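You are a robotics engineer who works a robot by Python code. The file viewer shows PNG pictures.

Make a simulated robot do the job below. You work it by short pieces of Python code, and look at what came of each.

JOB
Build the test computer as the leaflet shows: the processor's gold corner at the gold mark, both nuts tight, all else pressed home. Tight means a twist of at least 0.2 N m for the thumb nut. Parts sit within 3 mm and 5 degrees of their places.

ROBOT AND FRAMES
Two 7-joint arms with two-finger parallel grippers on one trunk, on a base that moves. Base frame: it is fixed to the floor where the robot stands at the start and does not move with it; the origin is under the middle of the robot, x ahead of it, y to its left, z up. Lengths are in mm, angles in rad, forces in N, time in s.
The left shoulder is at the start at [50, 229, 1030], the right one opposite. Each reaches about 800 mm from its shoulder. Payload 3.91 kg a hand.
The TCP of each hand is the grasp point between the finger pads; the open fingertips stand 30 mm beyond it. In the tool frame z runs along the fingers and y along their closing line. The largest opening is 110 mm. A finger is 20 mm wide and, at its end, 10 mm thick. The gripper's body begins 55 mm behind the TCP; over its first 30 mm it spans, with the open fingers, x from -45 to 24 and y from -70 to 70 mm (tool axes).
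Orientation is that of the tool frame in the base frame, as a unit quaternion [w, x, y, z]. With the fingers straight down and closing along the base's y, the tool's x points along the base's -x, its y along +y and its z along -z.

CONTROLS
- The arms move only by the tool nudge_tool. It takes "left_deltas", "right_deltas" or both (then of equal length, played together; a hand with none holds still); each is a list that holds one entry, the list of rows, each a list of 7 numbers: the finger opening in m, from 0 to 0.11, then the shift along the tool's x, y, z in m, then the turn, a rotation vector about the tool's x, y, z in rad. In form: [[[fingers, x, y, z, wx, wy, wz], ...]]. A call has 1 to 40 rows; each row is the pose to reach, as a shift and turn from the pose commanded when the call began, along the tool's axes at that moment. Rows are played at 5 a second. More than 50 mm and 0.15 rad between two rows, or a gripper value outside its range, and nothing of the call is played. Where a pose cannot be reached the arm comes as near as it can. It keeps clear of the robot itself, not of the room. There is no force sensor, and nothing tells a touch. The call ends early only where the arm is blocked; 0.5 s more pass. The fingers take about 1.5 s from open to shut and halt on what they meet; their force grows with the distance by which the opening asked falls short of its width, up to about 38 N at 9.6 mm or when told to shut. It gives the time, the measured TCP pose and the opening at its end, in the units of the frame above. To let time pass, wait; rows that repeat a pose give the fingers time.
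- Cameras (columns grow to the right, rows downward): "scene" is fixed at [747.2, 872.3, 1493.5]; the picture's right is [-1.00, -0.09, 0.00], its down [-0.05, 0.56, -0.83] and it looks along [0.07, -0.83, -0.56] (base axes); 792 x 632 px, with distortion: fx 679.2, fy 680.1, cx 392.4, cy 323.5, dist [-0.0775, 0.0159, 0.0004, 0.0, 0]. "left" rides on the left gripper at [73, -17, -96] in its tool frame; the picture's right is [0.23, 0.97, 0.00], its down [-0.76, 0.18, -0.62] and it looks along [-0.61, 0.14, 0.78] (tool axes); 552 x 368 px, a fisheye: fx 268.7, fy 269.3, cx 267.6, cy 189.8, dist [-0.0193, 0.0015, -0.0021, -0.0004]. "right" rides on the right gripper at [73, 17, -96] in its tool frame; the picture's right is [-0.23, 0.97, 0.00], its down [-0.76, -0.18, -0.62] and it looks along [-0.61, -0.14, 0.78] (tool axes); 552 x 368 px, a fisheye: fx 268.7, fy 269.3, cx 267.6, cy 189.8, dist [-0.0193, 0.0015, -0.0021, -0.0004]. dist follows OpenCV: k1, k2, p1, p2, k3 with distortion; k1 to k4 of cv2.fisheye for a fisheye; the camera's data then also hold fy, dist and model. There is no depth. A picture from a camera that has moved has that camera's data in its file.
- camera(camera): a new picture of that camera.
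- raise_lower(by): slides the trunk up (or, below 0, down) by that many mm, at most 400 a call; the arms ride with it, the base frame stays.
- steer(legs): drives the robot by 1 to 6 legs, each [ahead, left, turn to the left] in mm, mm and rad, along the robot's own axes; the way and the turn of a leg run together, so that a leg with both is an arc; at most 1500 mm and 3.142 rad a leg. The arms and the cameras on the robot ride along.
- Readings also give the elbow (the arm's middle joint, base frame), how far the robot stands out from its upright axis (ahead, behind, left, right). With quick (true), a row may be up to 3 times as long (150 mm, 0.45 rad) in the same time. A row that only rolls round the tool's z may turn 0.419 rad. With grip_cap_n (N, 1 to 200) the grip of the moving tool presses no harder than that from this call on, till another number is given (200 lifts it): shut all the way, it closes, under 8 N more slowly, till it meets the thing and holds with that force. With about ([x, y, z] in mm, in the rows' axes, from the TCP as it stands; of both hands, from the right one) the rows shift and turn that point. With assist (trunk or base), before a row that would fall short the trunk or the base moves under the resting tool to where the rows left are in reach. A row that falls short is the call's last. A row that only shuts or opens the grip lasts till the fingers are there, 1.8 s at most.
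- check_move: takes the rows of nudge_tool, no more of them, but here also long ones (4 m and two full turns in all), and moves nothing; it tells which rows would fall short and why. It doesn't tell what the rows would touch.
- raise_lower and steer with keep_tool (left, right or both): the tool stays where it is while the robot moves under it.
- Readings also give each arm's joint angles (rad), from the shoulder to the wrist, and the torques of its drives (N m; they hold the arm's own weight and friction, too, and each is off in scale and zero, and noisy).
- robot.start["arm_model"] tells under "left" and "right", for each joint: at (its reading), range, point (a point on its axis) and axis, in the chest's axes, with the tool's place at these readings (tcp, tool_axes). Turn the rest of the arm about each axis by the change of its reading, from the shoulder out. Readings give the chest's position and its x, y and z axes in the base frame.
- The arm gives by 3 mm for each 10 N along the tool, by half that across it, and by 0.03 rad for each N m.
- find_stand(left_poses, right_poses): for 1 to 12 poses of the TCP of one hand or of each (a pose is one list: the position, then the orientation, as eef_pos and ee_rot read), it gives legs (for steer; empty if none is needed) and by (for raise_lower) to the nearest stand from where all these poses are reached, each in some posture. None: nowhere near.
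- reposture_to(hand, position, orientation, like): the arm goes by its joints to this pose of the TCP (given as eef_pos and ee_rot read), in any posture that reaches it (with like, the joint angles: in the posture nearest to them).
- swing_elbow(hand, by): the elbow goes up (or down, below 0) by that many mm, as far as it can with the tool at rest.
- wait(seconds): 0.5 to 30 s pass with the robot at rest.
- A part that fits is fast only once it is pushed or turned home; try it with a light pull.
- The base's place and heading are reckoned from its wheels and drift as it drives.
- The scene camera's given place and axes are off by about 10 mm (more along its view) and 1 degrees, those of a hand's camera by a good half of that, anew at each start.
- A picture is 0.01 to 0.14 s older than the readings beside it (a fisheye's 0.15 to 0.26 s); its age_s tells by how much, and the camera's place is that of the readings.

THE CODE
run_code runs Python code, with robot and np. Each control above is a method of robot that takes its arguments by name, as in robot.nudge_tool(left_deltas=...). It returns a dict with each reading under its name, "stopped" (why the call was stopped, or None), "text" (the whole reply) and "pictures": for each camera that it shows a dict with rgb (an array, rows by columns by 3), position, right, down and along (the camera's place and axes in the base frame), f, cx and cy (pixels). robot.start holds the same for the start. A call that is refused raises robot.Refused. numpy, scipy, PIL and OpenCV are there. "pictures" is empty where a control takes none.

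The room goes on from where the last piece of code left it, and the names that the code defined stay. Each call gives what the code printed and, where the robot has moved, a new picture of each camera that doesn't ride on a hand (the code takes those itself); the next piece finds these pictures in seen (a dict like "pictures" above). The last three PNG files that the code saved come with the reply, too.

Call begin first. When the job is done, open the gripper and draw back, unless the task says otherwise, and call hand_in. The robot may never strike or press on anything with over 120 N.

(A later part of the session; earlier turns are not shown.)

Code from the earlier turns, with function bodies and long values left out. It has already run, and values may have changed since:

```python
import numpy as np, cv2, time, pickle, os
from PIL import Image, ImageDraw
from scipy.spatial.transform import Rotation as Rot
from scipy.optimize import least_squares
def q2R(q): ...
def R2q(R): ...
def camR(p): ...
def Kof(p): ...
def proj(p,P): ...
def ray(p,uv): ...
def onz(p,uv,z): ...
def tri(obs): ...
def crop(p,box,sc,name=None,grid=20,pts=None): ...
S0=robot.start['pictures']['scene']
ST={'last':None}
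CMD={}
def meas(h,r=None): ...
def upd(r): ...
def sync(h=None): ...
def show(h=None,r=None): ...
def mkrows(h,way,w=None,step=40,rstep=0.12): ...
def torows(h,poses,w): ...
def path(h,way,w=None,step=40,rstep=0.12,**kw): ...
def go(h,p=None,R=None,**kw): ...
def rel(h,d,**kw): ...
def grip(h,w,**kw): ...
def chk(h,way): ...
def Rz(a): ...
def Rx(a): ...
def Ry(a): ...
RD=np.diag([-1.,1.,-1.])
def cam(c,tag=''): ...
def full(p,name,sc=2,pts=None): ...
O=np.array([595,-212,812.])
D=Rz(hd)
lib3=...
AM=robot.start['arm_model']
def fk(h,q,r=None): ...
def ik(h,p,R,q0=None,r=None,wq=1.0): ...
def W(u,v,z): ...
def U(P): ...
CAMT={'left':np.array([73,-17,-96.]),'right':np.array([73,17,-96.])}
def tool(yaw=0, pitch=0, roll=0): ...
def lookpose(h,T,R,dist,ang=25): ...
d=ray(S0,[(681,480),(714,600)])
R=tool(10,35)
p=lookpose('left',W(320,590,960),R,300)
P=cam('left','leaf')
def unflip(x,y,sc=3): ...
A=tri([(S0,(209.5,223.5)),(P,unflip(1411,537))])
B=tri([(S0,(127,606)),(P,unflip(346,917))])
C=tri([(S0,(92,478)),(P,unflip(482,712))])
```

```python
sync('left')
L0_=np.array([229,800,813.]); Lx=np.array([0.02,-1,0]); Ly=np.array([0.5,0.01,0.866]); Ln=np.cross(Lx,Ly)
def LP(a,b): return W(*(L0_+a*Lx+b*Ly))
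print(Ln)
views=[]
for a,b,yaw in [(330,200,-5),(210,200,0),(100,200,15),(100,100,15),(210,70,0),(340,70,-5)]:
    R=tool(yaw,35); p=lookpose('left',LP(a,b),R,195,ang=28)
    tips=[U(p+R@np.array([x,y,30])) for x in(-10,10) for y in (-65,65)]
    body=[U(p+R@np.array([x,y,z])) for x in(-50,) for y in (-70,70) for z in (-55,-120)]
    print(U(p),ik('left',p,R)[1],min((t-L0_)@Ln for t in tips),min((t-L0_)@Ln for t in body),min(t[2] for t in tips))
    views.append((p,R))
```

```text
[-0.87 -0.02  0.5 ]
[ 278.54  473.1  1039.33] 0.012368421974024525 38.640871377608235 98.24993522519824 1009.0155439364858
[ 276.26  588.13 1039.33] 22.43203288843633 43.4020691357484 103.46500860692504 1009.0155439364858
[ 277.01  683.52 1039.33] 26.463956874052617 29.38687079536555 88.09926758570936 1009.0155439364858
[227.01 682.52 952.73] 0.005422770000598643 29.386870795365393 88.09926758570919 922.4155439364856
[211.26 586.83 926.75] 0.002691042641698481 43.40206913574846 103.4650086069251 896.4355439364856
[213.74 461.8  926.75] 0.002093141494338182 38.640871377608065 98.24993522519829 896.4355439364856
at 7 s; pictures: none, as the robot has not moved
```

```python
views[1]=(views[1][0]+D@np.array([-28,0,0]),views[1][1]); views[2]=(views[2][0]+D@np.array([-35,0,0]),views[2][1])
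LV=[]
for p,R in views:
    go('left',p,R); upd(robot.wait(seconds=0.5)); show('left'); LV.append(cam('left','leaf'))
def rect(p,org,ex,ey,xr,yr,res):
    xs=np.arange(xr[0],xr[1],res); ys=np.arange(yr[1],yr[0],-res)
    X,Y=np.meshgrid(xs,ys); Pw=np.array(org)+X.reshape(-1,1)*np.array(ex)+Y.reshape(-1,1)*np.array(ey)
    uv=proj(p,Pw).astype(np.float32).reshape(X.shape+(2,))
    return cv2.remap(p['rgb'],uv[...,0],uv[...,1],cv2.INTER_CUBIC)
def sharp(a,s=3,k=1.0):
    a=a.astype(np.float32); return np.clip(a+k*(a-cv2.GaussianBlur(a,(0,0),s)),0,255).astype(np.uint8)
ab=[(330,200),(210,200),(100,200),(100,100),(210,70),(340,70)]
ims=[sharp(rect(p,LP(0,0),D@Lx,D@Ly,(a-110,a+110),(b-75,b+75),0.18),5) for p,(a,b) in zip(LV,ab)]
for i,n in enumerate('abc'): Image.fromarray(np.vstack([ims[2*i],ims[2*i+1]])).save(n+'.png')
```

```text
left pos [1018.1  138.6 1035.6] cmd-meas [ 1.48 -2.54  3.73] rot err(deg) [-0.14 -0.03  0.22] w 110.1 q [1.852, 0.482, -1.562, 0.738, -1.609, 1.248, -2.967] tau [18.47, 0.41, 4.05, -0.63, -0.19, -0.65, 0.13] stopped None
left pos [1028.3  241.4 1035.1] cmd-meas [ 2.51 13.07  4.23] rot err(deg) [-0.    0.14  0.6 ] w 110.1 q [1.861, 0.688, -1.555, 0.827, -1.618, 1.258, -3.012] tau [16.69, -2.03, 4.68, -0.82, -0.13, -0.65, 0.03] stopped None
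left pos [1056.5  332.  1032.4] cmd-meas [ 1.33 14.17  6.93] rot err(deg) [0.06 0.09 0.74] w 110.1 q [1.866, 0.684, -1.581, 0.595, -1.679, 1.253, -2.986] tau [16.73, -1.61, 3.74, -0.08, -0.2, -0.61, 0.11] stopped None
left pos [1041.2  337.7  947.4] cmd-meas [ 2.21 12.71  5.33] rot err(deg) [0.1  0.09 0.63] w 110.1 q [1.731, 0.866, -1.607, 0.916, -1.726, 1.115, -2.813] tau [16.14, -1.5, 5.2, -0.48, -0.25, -0.6, 0.1] stopped None
left pos [992.3 253.2 921.7] cmd-meas [ 3.34 12.81  5.05] rot err(deg) [ 0.13 -0.14  0.41] w 110.1 q [1.682, 0.925, -1.607, 1.25, -1.724, 1.066, -2.78] tau [15.37, -0.72, 6.87, -0.78, -0.25, -0.53, 0.06] stopped None
left pos [953.3 136.4 923.3] cmd-meas [ 1.56 11.39  3.45] rot err(deg) [-0.01 -0.13  0.53] w 110.1 q [1.684, 0.756, -1.607, 1.358, -1.812, 1.1, -2.573] tau [15.66, 0.6, 6.78, -0.47, -0.4, -0.58, 0.01] stopped None
at 16 s; pictures: scene, a.png, b.png, c.png
```

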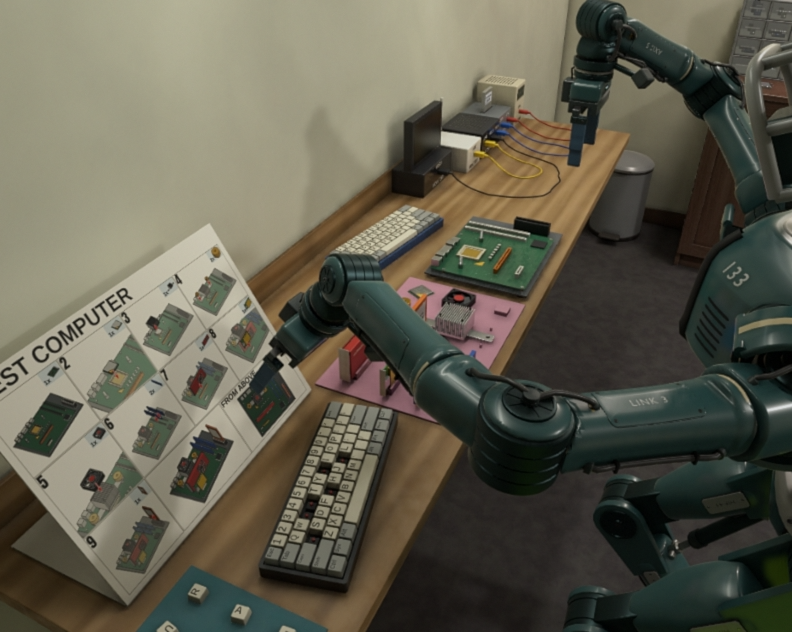

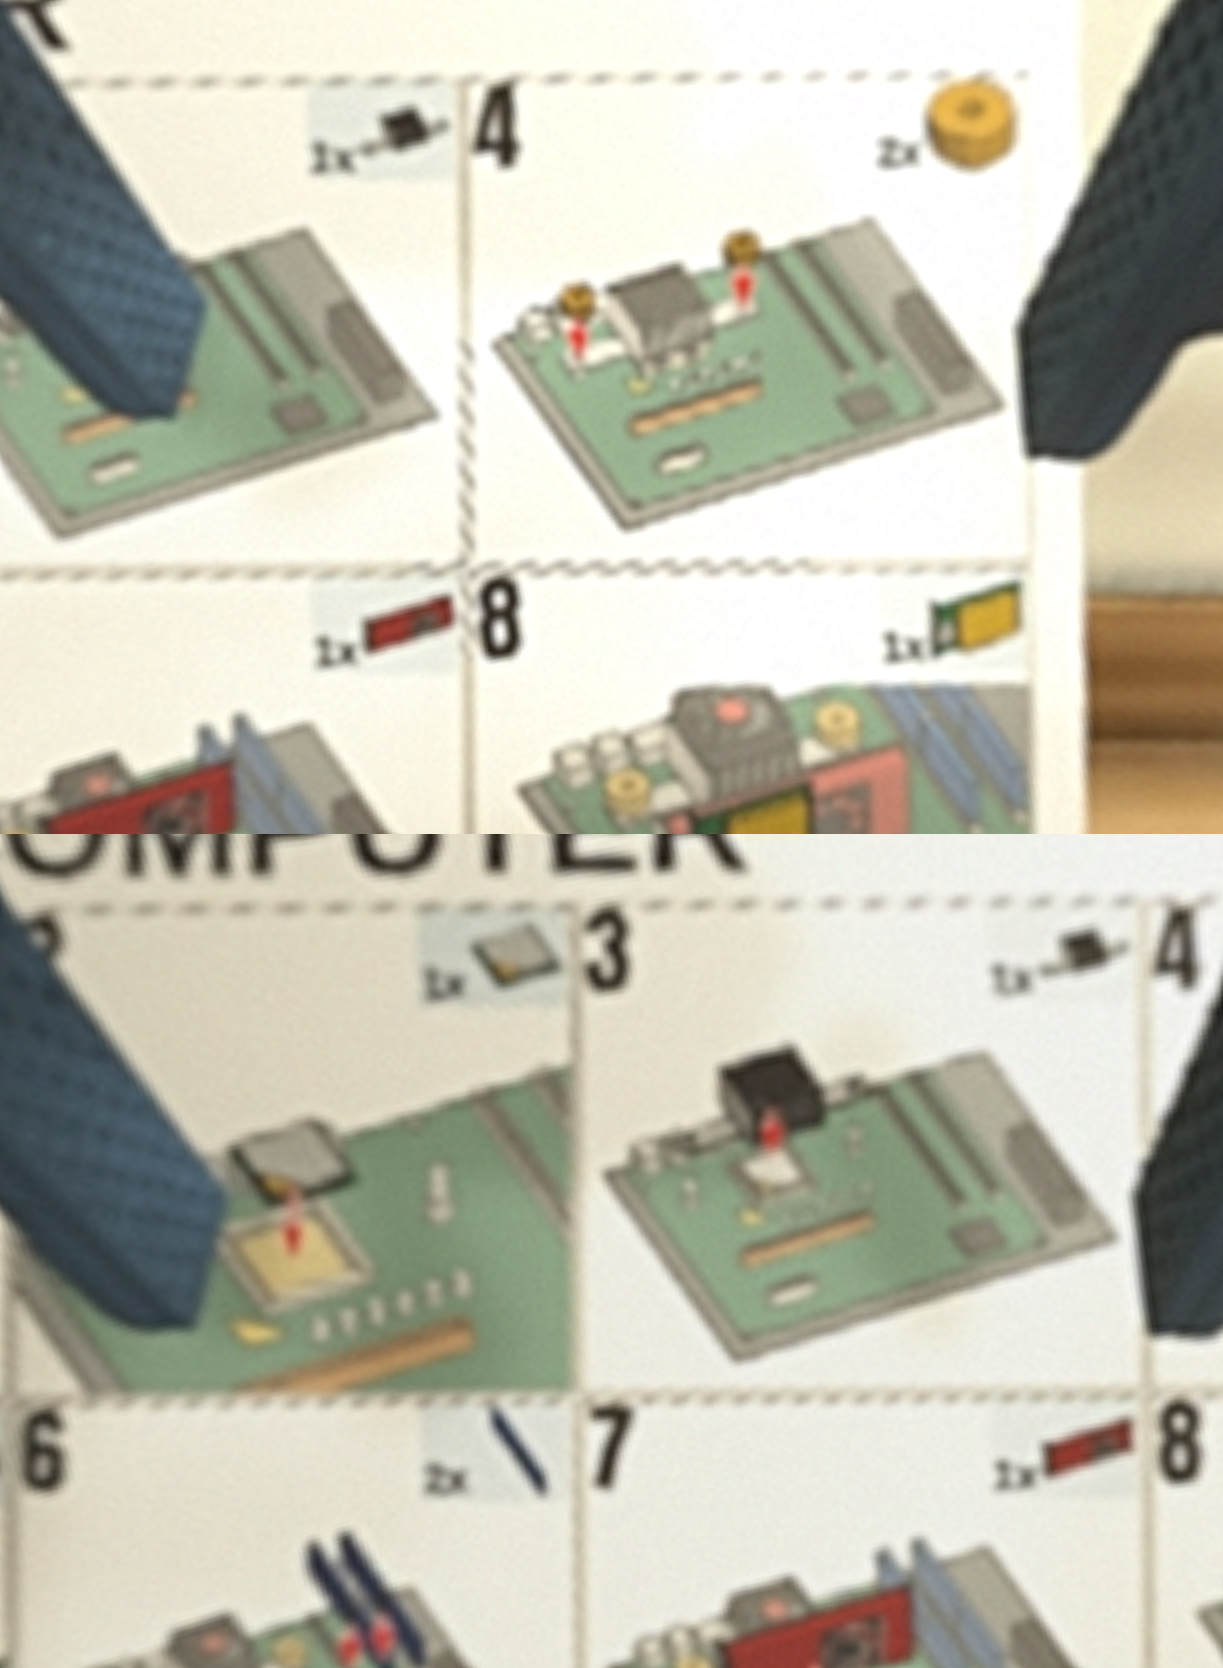

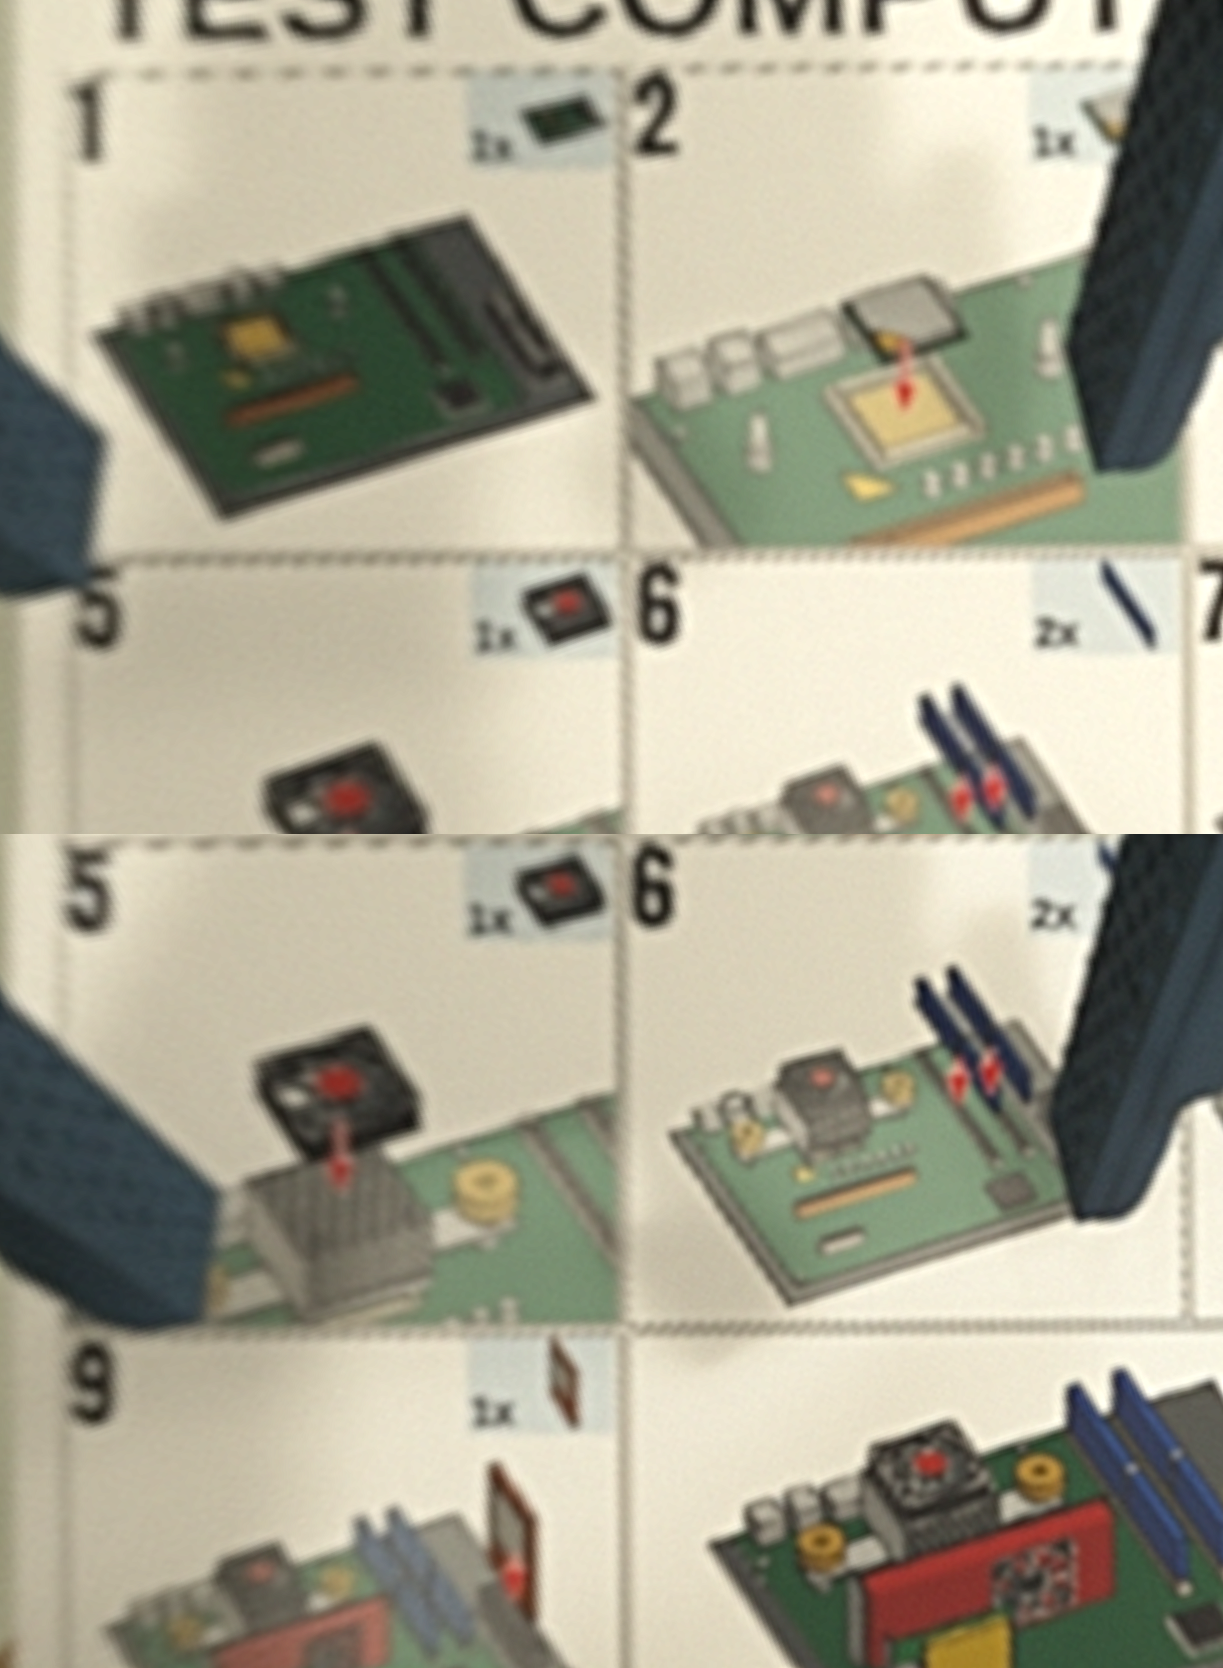

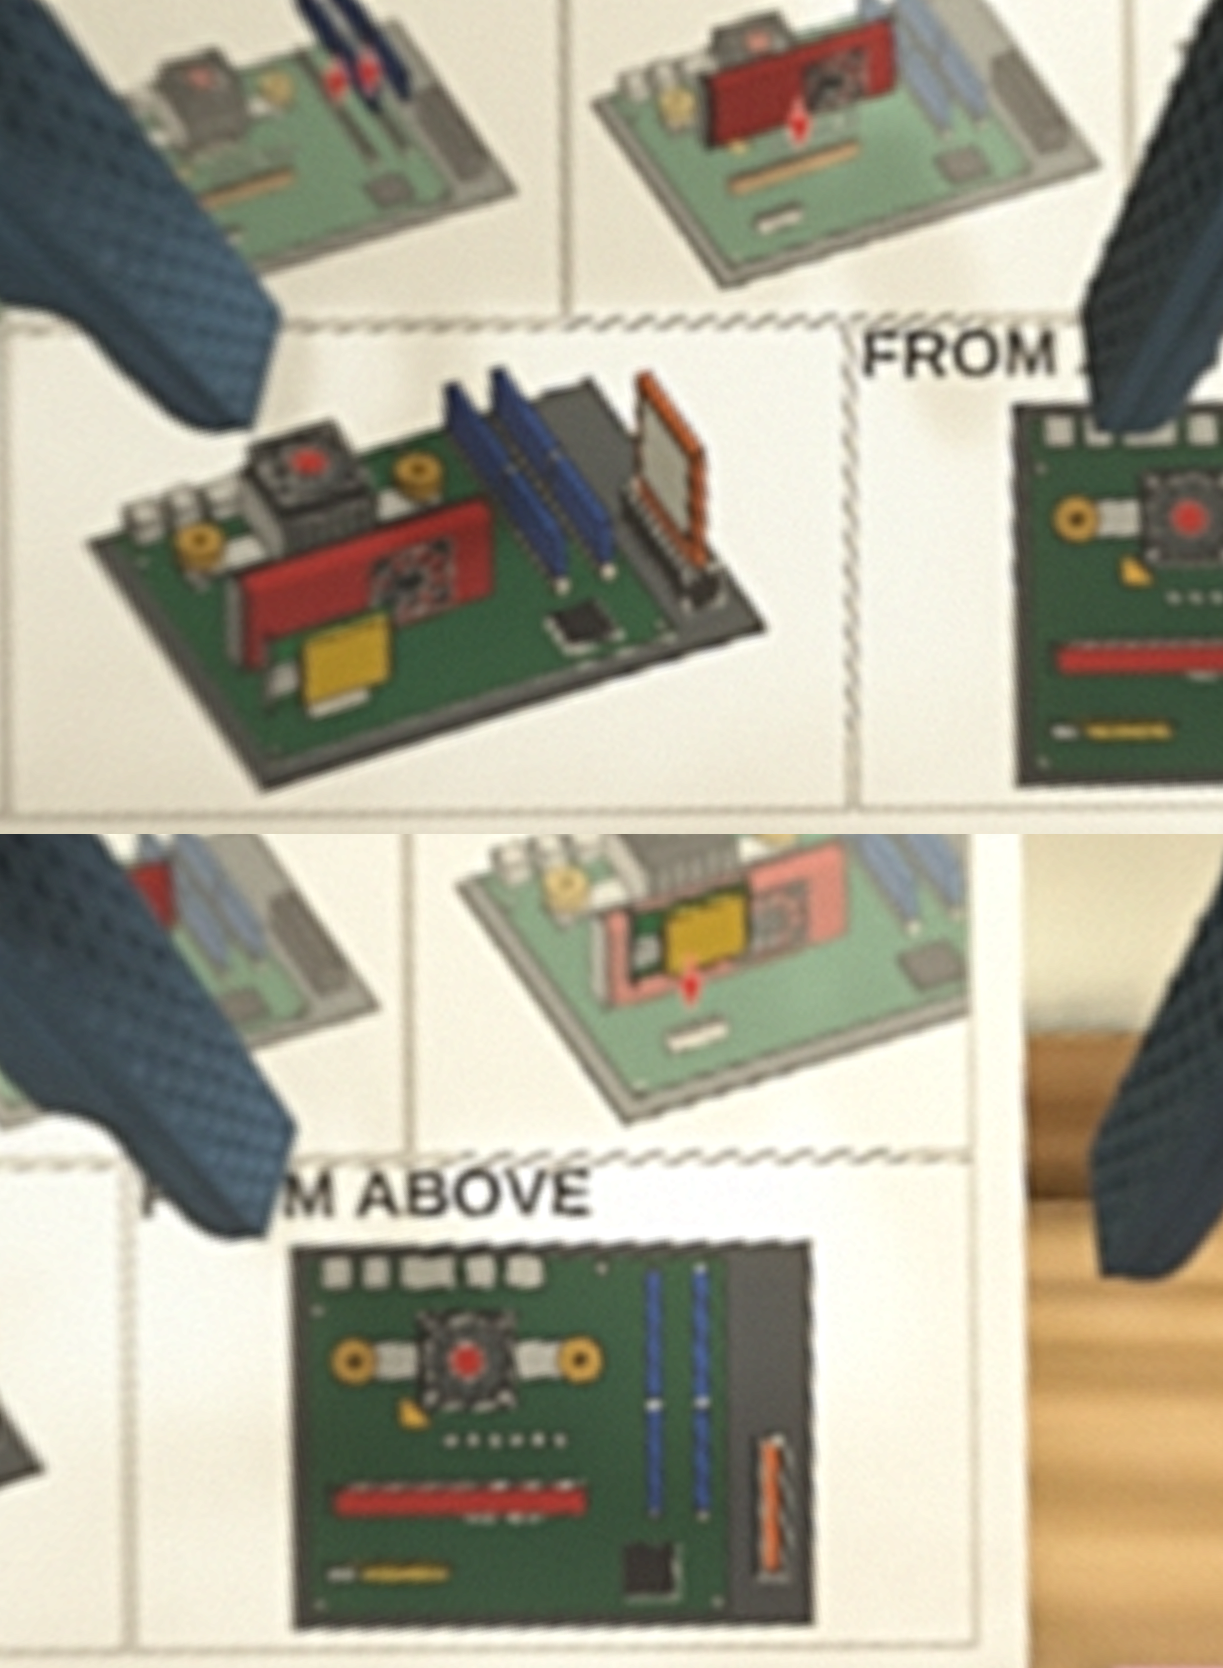

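```python
sync()
path('left',[(W(150,480,1020),tool(10,30)),(W(30,420,1080),tool(30,15))]); show('left')
R=tool(-10,45); 
for p in [W(-160,-170,800),W(-200,-200,780)]:
    print(ik('right',p,R))
d=ray(seen['scene'],[(680,330),(594,510),(566,610)])
for v in (181,250,330):
    c=U(S0['position']); print([c+(k@D)*(v-c[1])/(k@D)[1] for k in d])
P=cam('right'); full(P,'a.png')
```

```text
left pos [ 767.7  171.1 1080.7] cmd-meas [ 0.27  0.8  -0.7 ] rot err(deg) [-0.01  0.35 -0.01] w 110.1 q [2.155, 0.77, -1.606, 1.669, -1.381, 1.857, -1.737] tau [12.21, -2.07, 5.7, -2.44, -0.23, -0.1, -0.04] stopped None
(array([ 1.88,  2.17, -2.38,  2.5 , -2.66,  0.77, -2.27]), 58.08576480403969)
(array([ 1.86,  2.56, -2.36,  2.5 , -2.45,  0.65, -2.76]), 42.32272923037145)
[array([-266.2,  181. ,  951.3]), array([-211.78,  181.  ,  543.89]), array([-208.56,  181.  ,  232.89])]
[array([-263.46,  250.  ,  993.37]), array([-213.27,  250.  ,  617.57]), array([-210.3,  250. ,  330.7])]
[array([-260.29,  330.  , 1042.15]), array([-214.99,  330.  ,  703.  ]), array([-212.31,  330.  ,  444.11])]
at 18 s; pictures: scene, a.png
```

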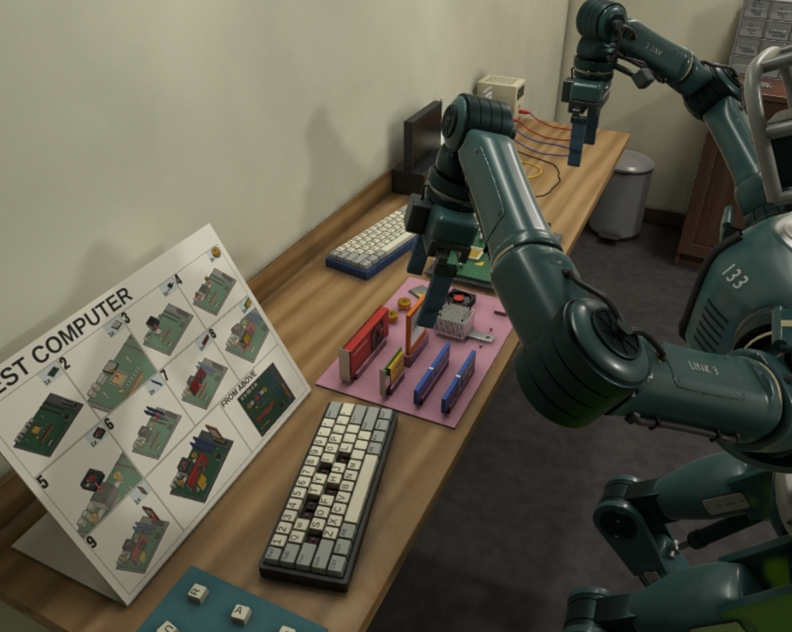

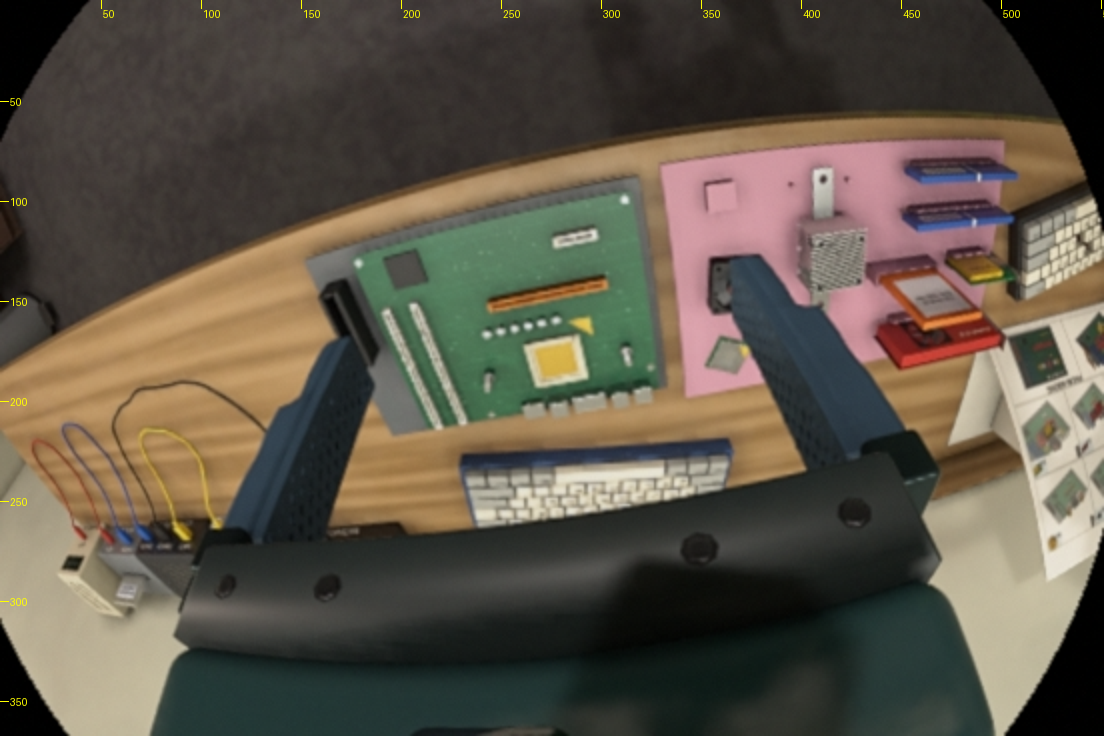

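```python
r=upd(robot.raise_lower(by=80)); 
r=upd(robot.steer(legs=[[0,-381,0],[96,0,0]])); print(r['text']); sync()
print(U(r['robot x, y, heading'][:2]+[0]))
```

```text
t: 24.6
left_eef_pos: [730.3, -203.3, 1159.7]
left_ee_rot: [0.132, -0.083, 0.988, 0.012]
left_gripper_width: 110.1
left_joint angles: [2.161, 0.77, -1.616, 1.67, -1.375, 1.85, -1.74]
left_joint torques: [12.47, -1.27, 5.36, -2.6, -0.33, -0.12, 0.01]
left_elbow: [591.5, 54.3, 1240.3]
right_eef_pos: [483.9, -652.0, 1187.8]
right_ee_rot: [0.0, 0.175, 0.985, 0.001]
right_gripper_width: 110.0
right_joint angles: [2.286, 0.932, -1.632, 1.698, -1.049, 2.009, -2.267]
right_joint torques: [8.97, -2.22, 3.17, -2.2, -0.02, -0.05, 0.08]
right_elbow: [243.9, -767.4, 1244.0]
trunk travel left (down, up): [-331.0, 172.0]
robot x, y, heading: [215.5, -258.6, -0.355]
stands out: [513.0, 295.0, 494.0, 530.0]
chest position: [212.9, -263.5, 1109.8]
chest axes: [[0.9392, -0.3433, -0.0004], [0.3433, 0.9392, 0.0], [0.0004, -0.0001, 1.0]]
[-340.16 -174.59    0.  ]
at 25 s; pictures: scene
```

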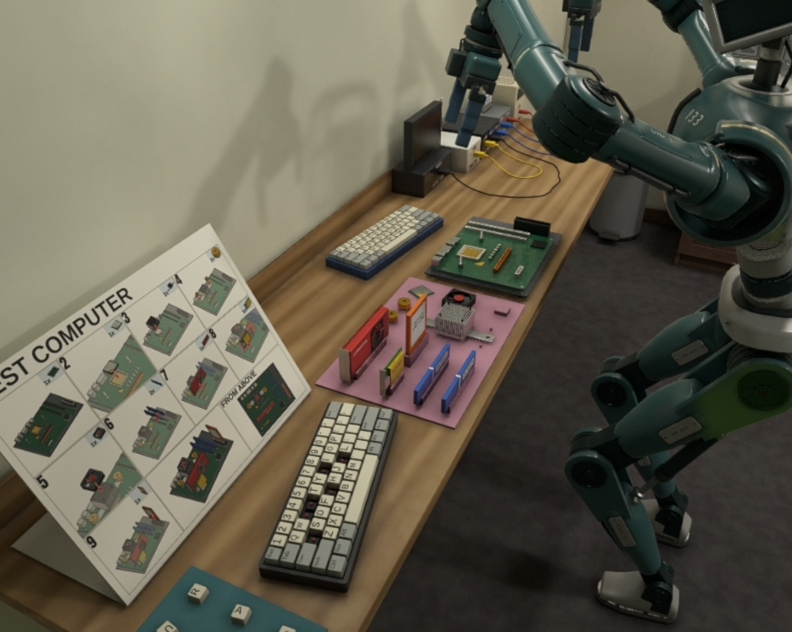

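```python
lib4=r'''
def settle(t=0.5): return upd(robot.wait(seconds=t))
def err(h):
    p,R=meas(h); return CMD[h][0]-p, Rot.from_matrix(CMD[h][1]@R.T).as_rotvec()
def mv(h,p=None,R=None,via=None,tol=1.0,verbose=False,**kw):
    p=CMD[h][0].copy() if p is None else np.array(p,float); R=CMD[h][1].copy() if R is None else R
    r=path(h,(via or [])+[(p,R)],**kw)
    if r.get('stopped'): return r
    for i in range(2):
        e,er=err(h)
        if verbose: print('  e',e@D,np.degrees(er@D))
        if np.linalg.norm(e)<tol and np.linalg.norm(er)<0.006: break
        if np.linalg.norm(e)>25: print('BIG ERR',e); sync(h); break
        sync(h); r=go(h,p,R)
    return r
def snap(h,tag=''):
    settle(); return cam(h,tag)
def where(h):
    p,R=meas(h); e,er=err(h); r=ST['last']
    print(h,'uvz',U(p),'err',e@D,'rerr',np.degrees(er@D),'w',r[h+'_gripper_width'],'q',r[h+'_joint angles'],'tau',r[h+'_joint torques'])
def top(p,ur,vr,z,res=0.25):
    # view from above as the robot sees it: up = +u, right = -v
    return rect(p,W(0,0,z),D@np.array([0,-1.,0]),D@np.array([1.,0,0]),(-vr[1],-vr[0]),ur,res)
def flip(p,name,sc=3): Image.fromarray(p['rgb'][::-1,::-1]).resize((552*sc,368*sc),Image.BICUBIC).save(name)
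'''
open('lib4.py','w').write(lib4); exec(lib4)
BV=[]
for u,v,z,yaw in [(110,-170,990,0),(150,-120,930,0),(70,-120,930,0)]:
    mv('left',W(u,v,z),tool(yaw),verbose=True); BV.append(snap('left','board')); where('left')
for p,n in zip(BV,'abc'): flip(p,n+'.png')
```

```text
e [-3.36  2.6  -0.3 ] [ 0.09  0.13 -0.13]
  e [ 1.12 -1.19  0.5 ] [ 0.28  0.4  -0.02]
left uvz [ 109.46 -168.07  989.7 ] err [ 0.54 -1.93  0.3 ] rerr [-0.17 -0.38 -0.02] w 110.1 q [1.822, 0.265, -1.674, 1.555, -1.321, 1.543, -1.869] tau [14.89, 0.99, 6.22, -1.46, -0.08, -0.06, 0.09]
  e [3.   0.61 2.  ] [-0.17 -0.38  0.  ]
  e [ 1.13 -0.39 -1.6 ] [-0.05 -0.36  0.  ]
left uvz [ 151.72 -119.84  928.7 ] err [-1.72 -0.16  1.3 ] rerr [-0.25  0.07 -0.02] w 110.1 q [1.714, 0.354, -1.742, 1.494, -1.428, 1.464, -2.023] tau [15.82, 0.69, 6.11, -0.99, -0.12, -0.07, 0.06]
  e [-0.27 -3.8  -0.6 ] [0.24 0.62 0.11]
  e [-0.42  1.25  0.1 ] [-0.09 -0.13  0.11]
left uvz [  70.48 -121.13  929.8 ] err [-0.48  1.13  0.2 ] rerr [-0.09 -0.13  0.11] w 110.1 q [1.737, 0.45, -1.735, 1.843, -1.449, 1.445, -1.77] tau [13.92, 1.3, 6.33, -0.74, -0.12, -0.1, 0.08]
at 33 s; pictures: scene, a.png, b.png, c.png
```

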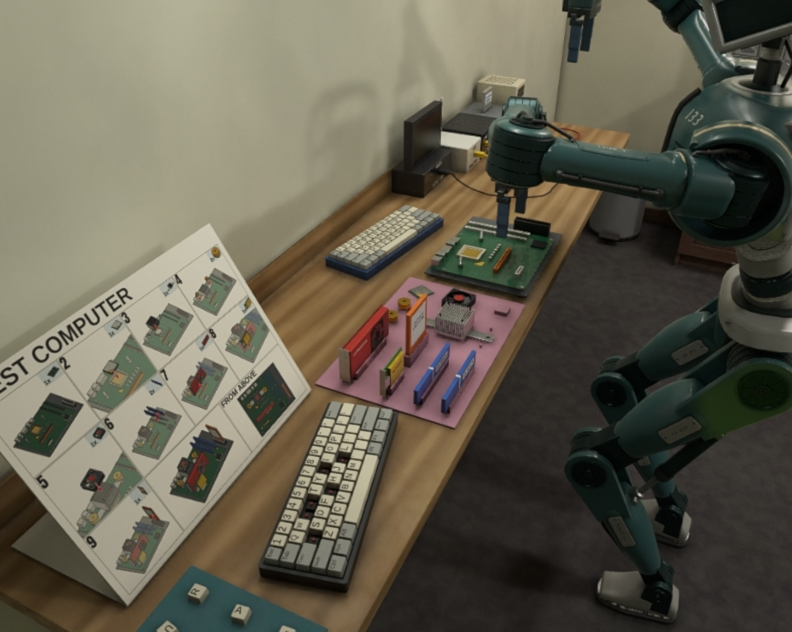

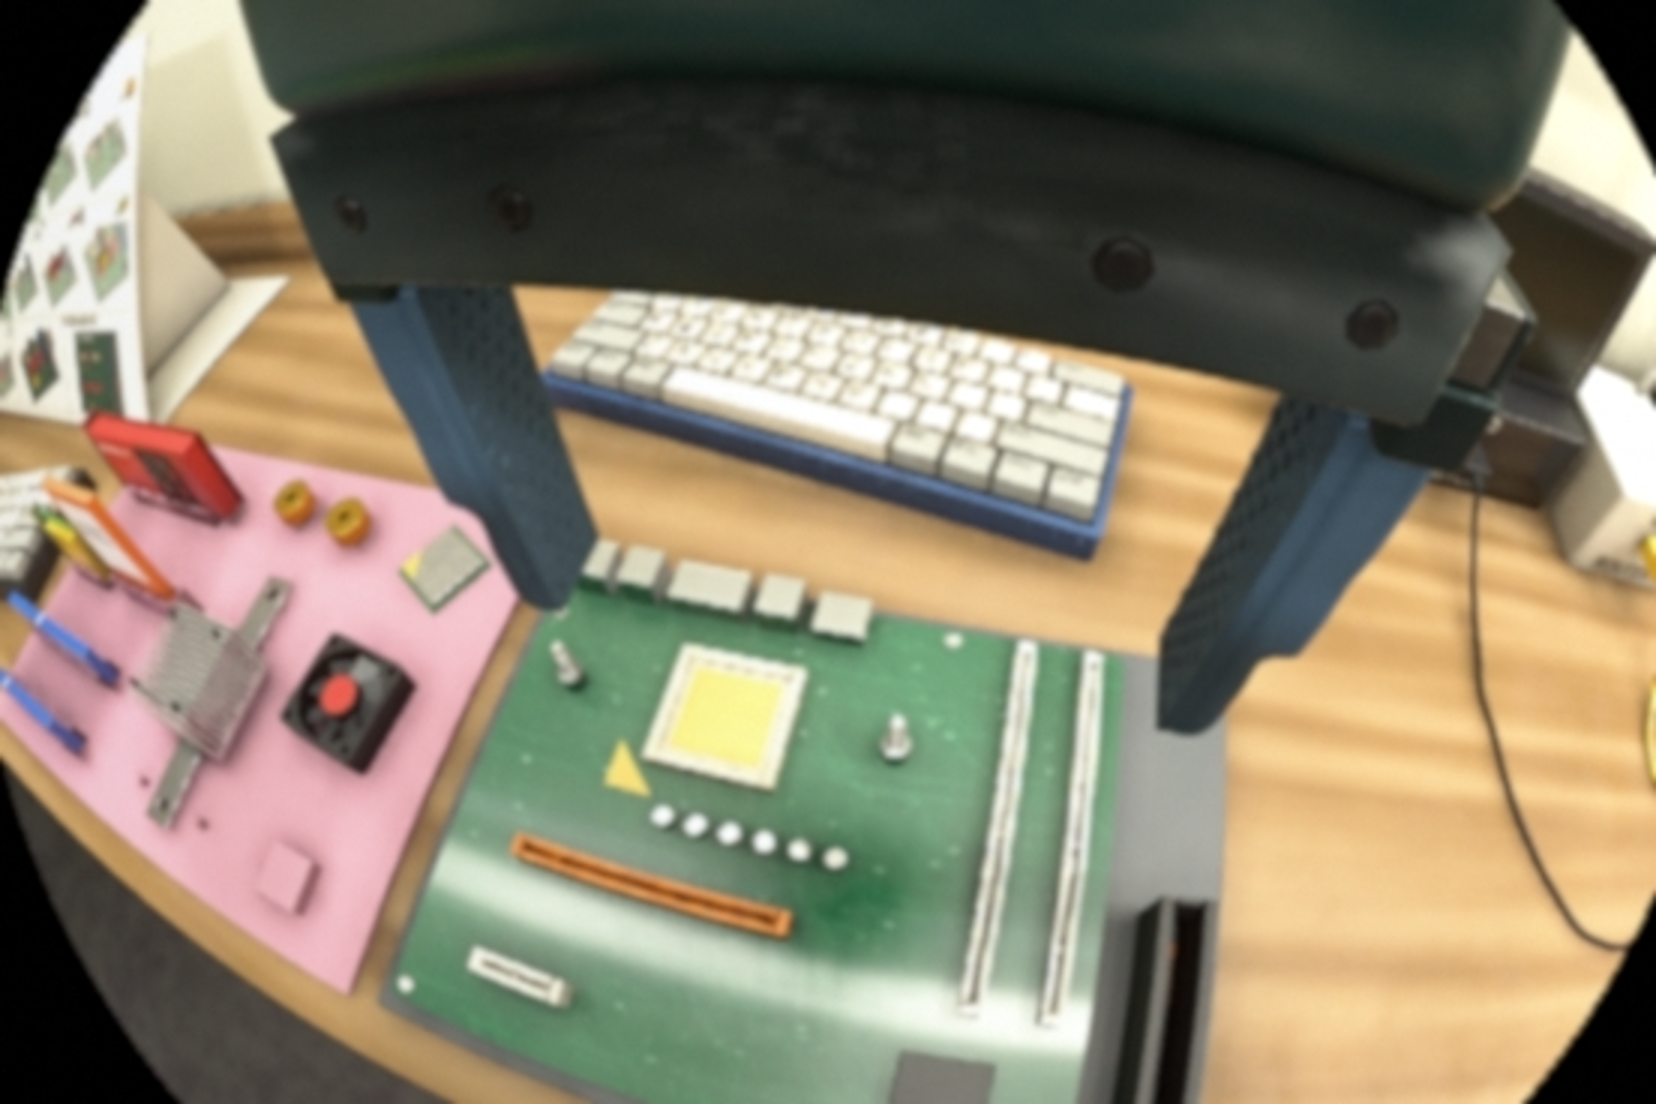

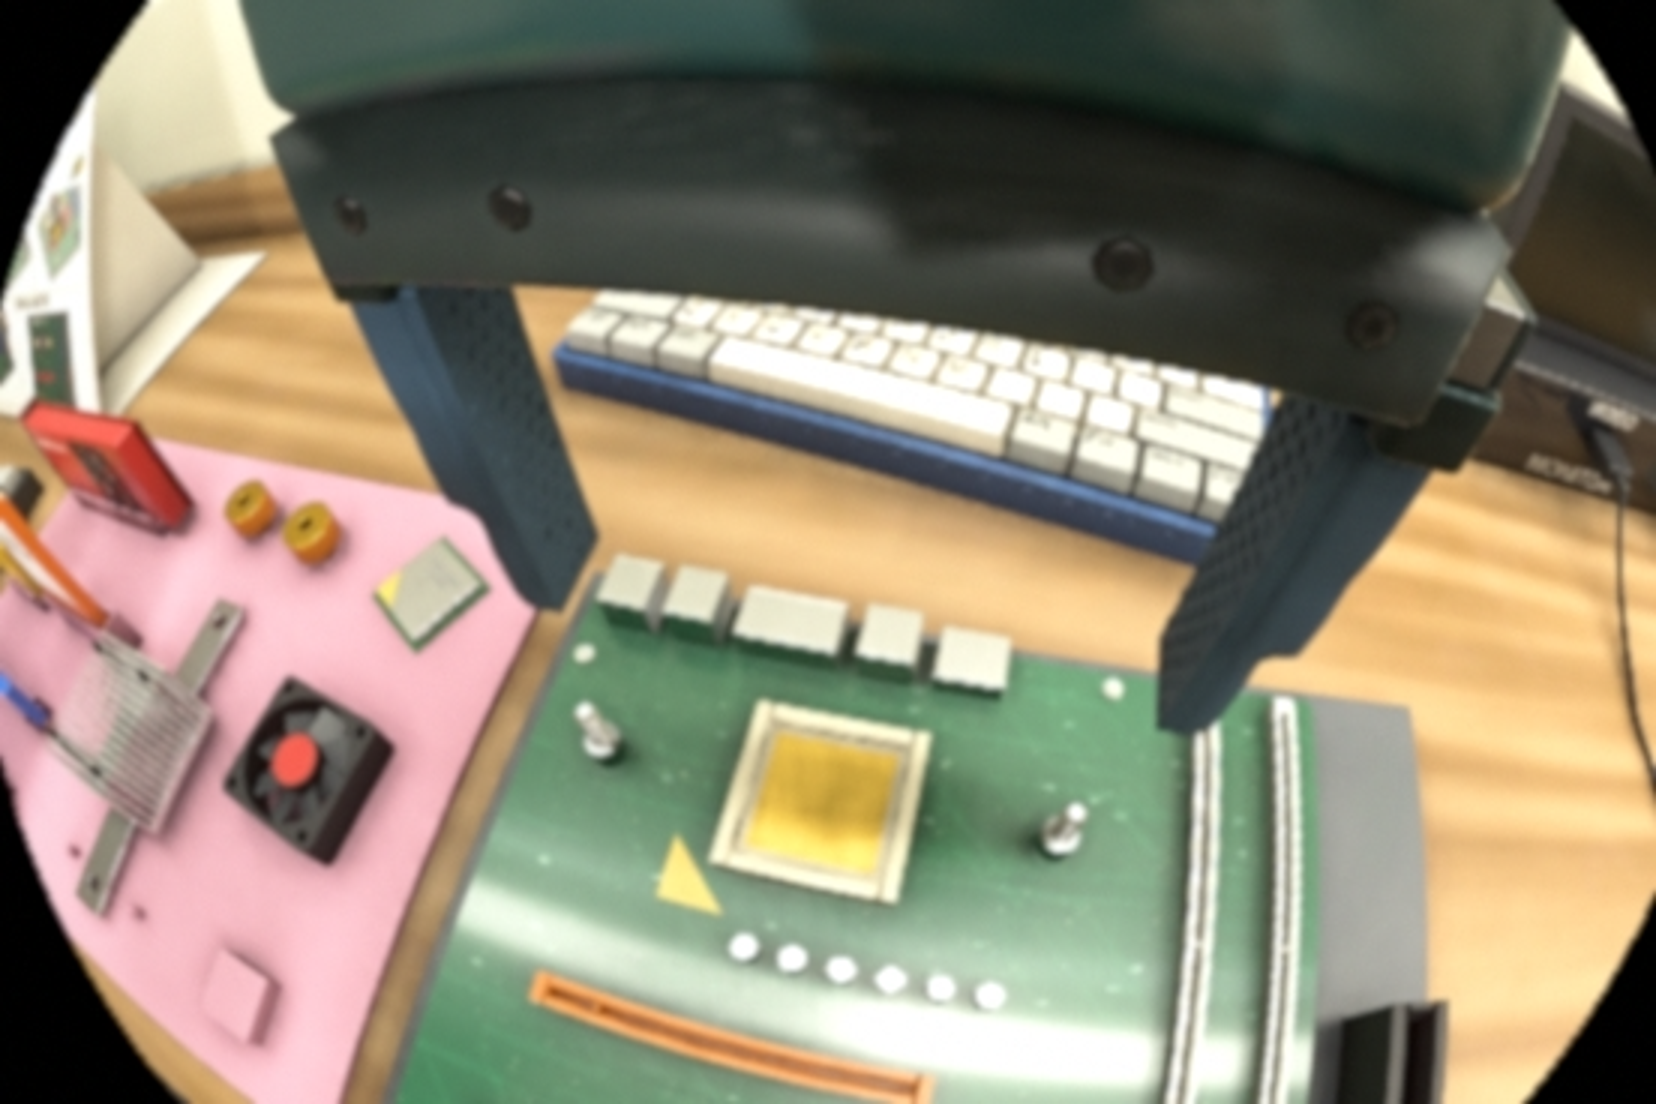

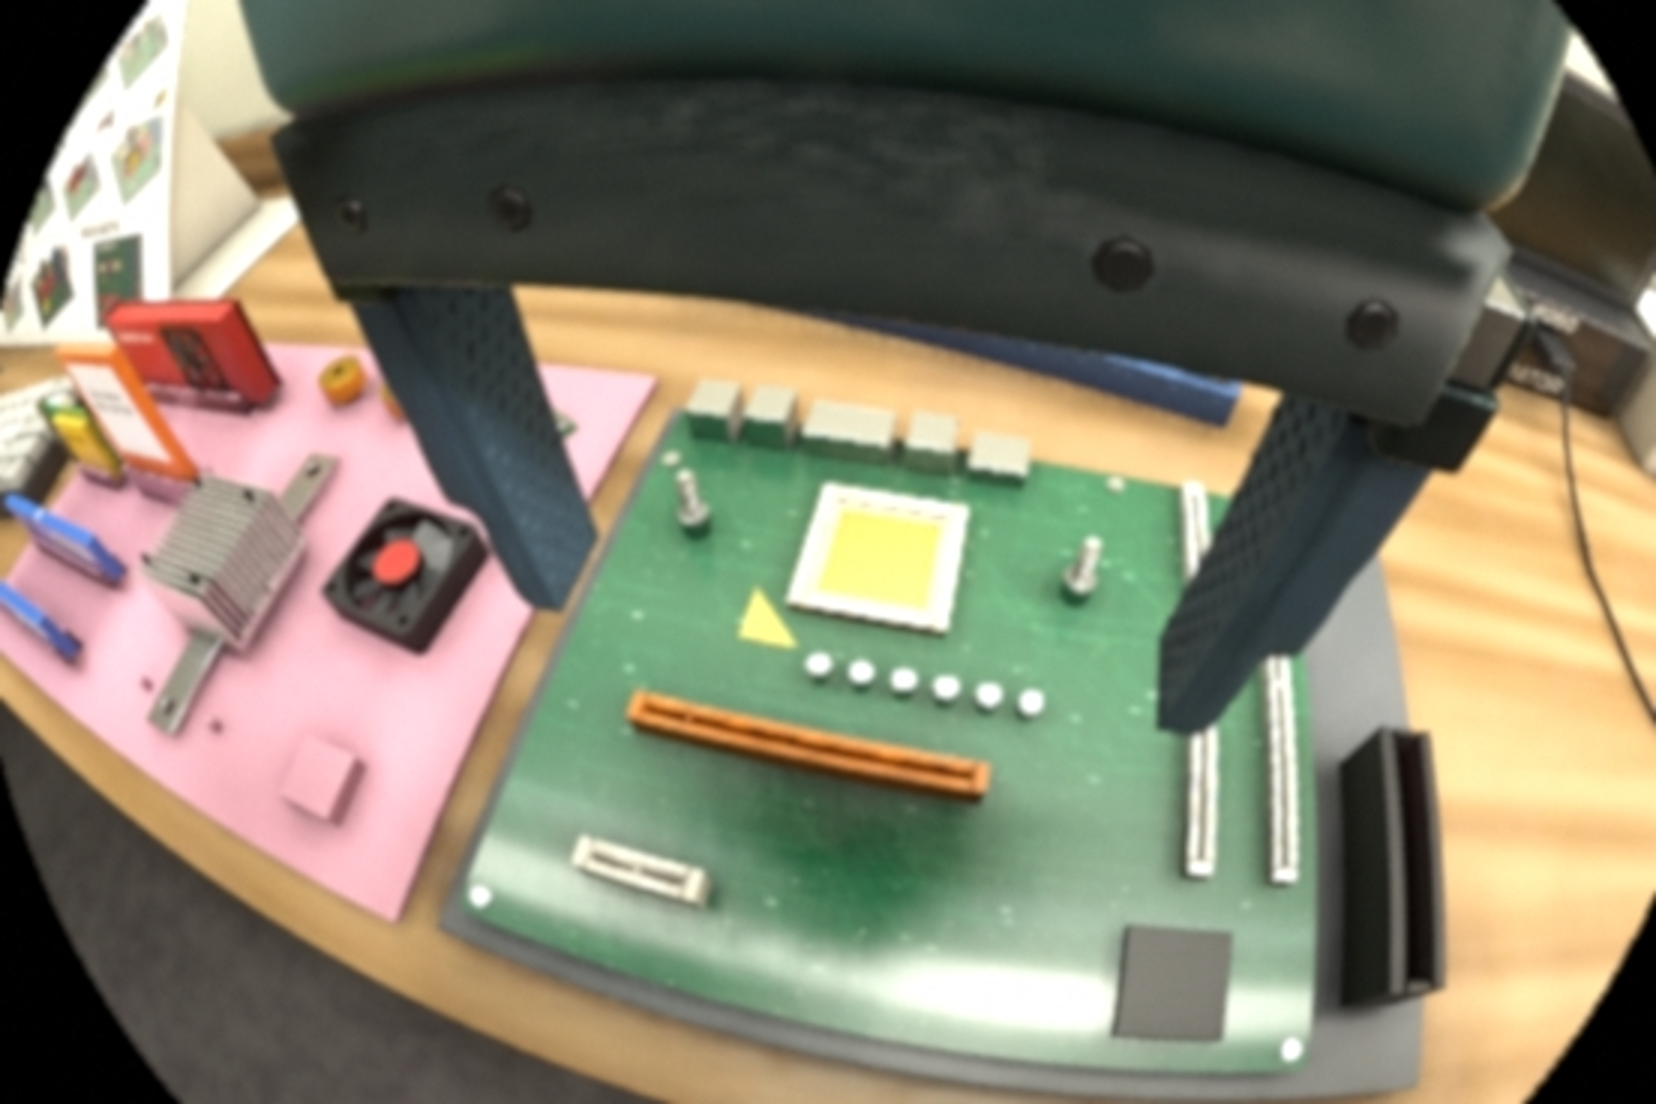

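```python
def line(h,tag=''):
    p,R=meas(h); e,er=err(h); r=ST['last']
    print(f"{tag:8s} t={r['t']:.1f}",U(p),'err',e@D,'rerr',np.degrees(er@D),'tau',r[h+'_joint torques'],'chest',r['chest position'])
sync('left'); TV=[]
for d in [(0,0,0),(5,0,0),(5,0,0),(-5,0,0),(-5,0,0),(0,5,0),(0,-5,0),(0,0,5),(0,0,-5),(1,0,0),(1,0,0),(1,0,0),(40,0,0),(-43,0,0)]:
    rel('left',D@np.array(d,float)); line('left',str(d)); settle(); line('left','  wait'); TV.append(cam('left','board')); TV[-1]['cmd']=CMD['left']
```

```text
(0, 0, 0) t=33.3 [  70.58 -121.09  929.8 ] err [-0.09 -0.03  0.  ] rerr [0. 0. 0.] tau [14.13, 0.81, 6.4, -0.86, -0.09, -0.03, 0.02] chest [213.1, -263.6, 1110.0]
  wait   t=33.8 [  70.58 -121.09  929.9 ] err [-0.09 -0.03 -0.1 ] rerr [0. 0. 0.] tau [13.93, 0.35, 6.36, -1.09, -0.08, -0.07, 0.09] chest [213.1, -263.6, 1110.0]
(5, 0, 0) t=34.4 [  75.93 -121.15  930.3 ] err [-0.44  0.03 -0.5 ] rerr [ 0.02 -0.11 -0.  ] tau [13.84, 0.8, 6.21, -1.34, -0.1, -0.02, -0.02] chest [213.1, -263.7, 1110.0]
  wait   t=34.9 [  76.11 -121.08  930.3 ] err [-0.63 -0.04 -0.5 ] rerr [0. 0. 0.] tau [14.34, 1.1, 6.04, -0.9, -0.11, -0.04, 0.07] chest [213.1, -263.6, 1110.0]
(5, 0, 0) t=35.6 [  79.98 -121.47  930.2 ] err [ 0.5   0.35 -0.4 ] rerr [ 0.02 -0.11 -0.  ] tau [14.59, 0.42, 6.68, -1.28, 0.01, 0.07, 0.03] chest [213.4, -263.4, 1109.1]
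  wait   t=36.1 [  80.05 -121.66  930.4 ] err [ 0.43  0.53 -0.6 ] rerr [0. 0. 0.] tau [14.7, 0.91, 6.24, -0.95, -0.07, -0.07, 0.0] chest [213.4, -263.5, 1109.1]
(-5, 0, 0) t=36.6 [  73.07 -122.09  930.7 ] err [ 2.41  0.97 -0.9 ] rerr [0. 0. 0.] tau [14.48, 1.32, 6.12, -0.91, -0.06, -0.08, 0.03] chest [213.3, -263.5, 1109.1]
  wait   t=37.1 [  73.17 -122.06  930.7 ] err [ 2.31  0.93 -0.9 ] rerr [0. 0. 0.] tau [13.82, 0.22, 6.0, -1.29, -0.07, -0.05, 0.05] chest [213.4, -263.5, 1109.1]
(-5, 0, 0) t=37.7 [  70.43 -121.57  929.  ] err [0.05 0.44 0.8 ] rerr [ 0.11  0.02 -0.13] tau [14.64, 1.18, 6.28, -1.53, -0.03, 0.01, -0.04] chest [213.4, -263.5, 1109.1]
  wait   t=38.2 [  69.9  -119.53  930.7 ] err [ 0.59 -1.6  -0.9 ] rerr [-0.    0.   -0.13] tau [14.36, 0.98, 6.44, -1.07, -0.08, -0.05, 0.05] chest [213.4, -263.5, 1109.1]
(0, 5, 0) t=38.8 [  70.96 -116.9   929.8 ] err [-0.47  0.78  0.  ] rerr [-0.    0.   -0.13] tau [14.15, 0.66, 6.11, -1.01, -0.07, -0.07, 0.03] chest [213.4, -263.3, 1109.1]
  wait   t=39.3 [  70.93 -117.13  929.8 ] err [-0.45  1.    0.  ] rerr [-0.    0.   -0.13] tau [13.92, 0.3, 6.05, -1.15, -0.11, -0.1, 0.06] chest [213.4, -263.5, 1109.1]
(0, -5, 0) t=39.7 [  72.4 -121.7  929.1] err [-1.92  0.57  0.7 ] rerr [-0.11 -0.02 -0.13] tau [13.75, 0.59, 6.17, -1.03, -0.12, -0.13, 0.1] chest [213.4, -263.7, 1109.1]
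  wait   t=40.2 [  72.24 -121.55  929.1 ] err [-1.75  0.42  0.7 ] rerr [-0.    0.   -0.13] tau [13.92, 1.34, 6.2, -0.81, -0.13, -0.05, 0.02] chest [213.4, -263.5, 1109.1]
(0, 0, 5) t=40.8 [  71.84 -121.91  935.5 ] err [-1.35  0.78 -0.7 ] rerr [-0.    0.   -0.13] tau [14.14, 0.33, 6.26, -1.37, -0.04, 0.03, 0.03] chest [213.4, -263.5, 1109.1]
  wait   t=41.3 [  71.84 -121.91  935.4 ] err [-1.35  0.78 -0.6 ] rerr [-0.    0.   -0.13] tau [13.65, 0.4, 6.07, -1.01, -0.11, -0.1, 0.08] chest [213.4, -263.5, 1109.1]
(0, 0, -5) t=41.8 [  70.79 -120.8   928.7 ] err [-0.31 -0.33  1.1 ] rerr [-0.11 -0.02 -0.13] tau [13.75, 0.13, 6.02, -1.0, -0.18, -0.13, 0.1] chest [213.5, -263.5, 1109.1]
  wait   t=42.3 [  70.73 -120.93  928.9 ] err [-0.25 -0.2   0.9 ] rerr [-0.    0.   -0.13] tau [14.43, 0.58, 5.98, -0.91, -0.07, -0.09, 0.02] chest [213.4, -263.5, 1109.1]
(1, 0, 0) t=42.6 [  70.76 -121.02  929.  ] err [ 0.72 -0.1   0.8 ] rerr [-0.    0.   -0.13] tau [14.18, 0.58, 6.04, -1.17, -0.13, -0.03, 0.03] chest [213.4, -263.5, 1109.1]
  wait   t=43.1 [  70.76 -121.02  929.  ] err [ 0.72 -0.1   0.8 ] rerr [-0.    0.   -0.13] tau [13.69, 0.7, 5.73, -1.13, -0.07, -0.06, 0.1] chest [213.4, -263.5, 1109.1]
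(1, 0, 0) t=43.5 [  72.49 -121.67  930.4 ] err [-0.01  0.54 -0.6 ] rerr [-0.    0.   -0.13] tau [13.71, 0.22, 6.26, -1.12, -0.06, 0.07, 0.03] chest [213.4, -263.5, 1109.1]
  wait   t=44.0 [  72.21 -121.77  930.3 ] err [ 0.27  0.64 -0.5 ] rerr [-0.    0.   -0.13] tau [14.15, 0.79, 6.18, -1.19, -0.1, -0.1, 0.12] chest [213.4, -263.5, 1109.1]
(1, 0, 0) t=44.6 [  74.02 -122.06  928.5 ] err [-0.54  0.94  1.3 ] rerr [-0.    0.   -0.13] tau [13.55, 1.22, 6.15, -1.4, -0.08, -0.07, 0.04] chest [213.4, -263.5, 1109.1]
  wait   t=45.1 [  74.08 -121.93  928.5 ] err [-0.6   0.81  1.3 ] rerr [-0.    0.   -0.13] tau [13.89, 0.8, 6.28, -0.98, -0.05, -0.04, 0.06] chest [213.4, -263.5, 1109.1]
(40, 0, 0) t=45.7 [ 114.38 -120.56  932.4 ] err [-0.9  -0.57 -2.6 ] rerr [ 0.04 -0.23 -0.  ] tau [15.08, 1.09, 6.14, -0.64, -0.18, -0.13, 0.06] chest [213.3, -263.4, 1109.1]
  wait   t=46.2 [ 114.31 -120.37  932.3 ] err [-0.83 -0.76 -2.5 ] rerr [ 0.11  0.02 -0.11] tau [15.47, 1.18, 6.29, -0.62, -0.12, -0.08, 0.09] chest [213.3, -263.5, 1109.1]
(-43, 0, 0) t=47.0 [  70.58 -120.24  929.8 ] err [-0.1  -0.89  0.  ] rerr [ 0.09  0.13 -0.11] tau [13.55, 0.34, 6.32, -1.13, -0.01, 0.04, 0.09] chest [213.4, -263.5, 1109.1]
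  wait   t=47.5 [  70.8  -119.95  930.9 ] err [-0.31 -1.18 -1.1 ] rerr [ 0.11  0.02 -0.11] tau [14.42, 0.38, 5.98, -1.26, -0.07, -0.11, 0.03] chest [213.4, -263.5, 1109.1]
at 47 s; pictures: scene
```

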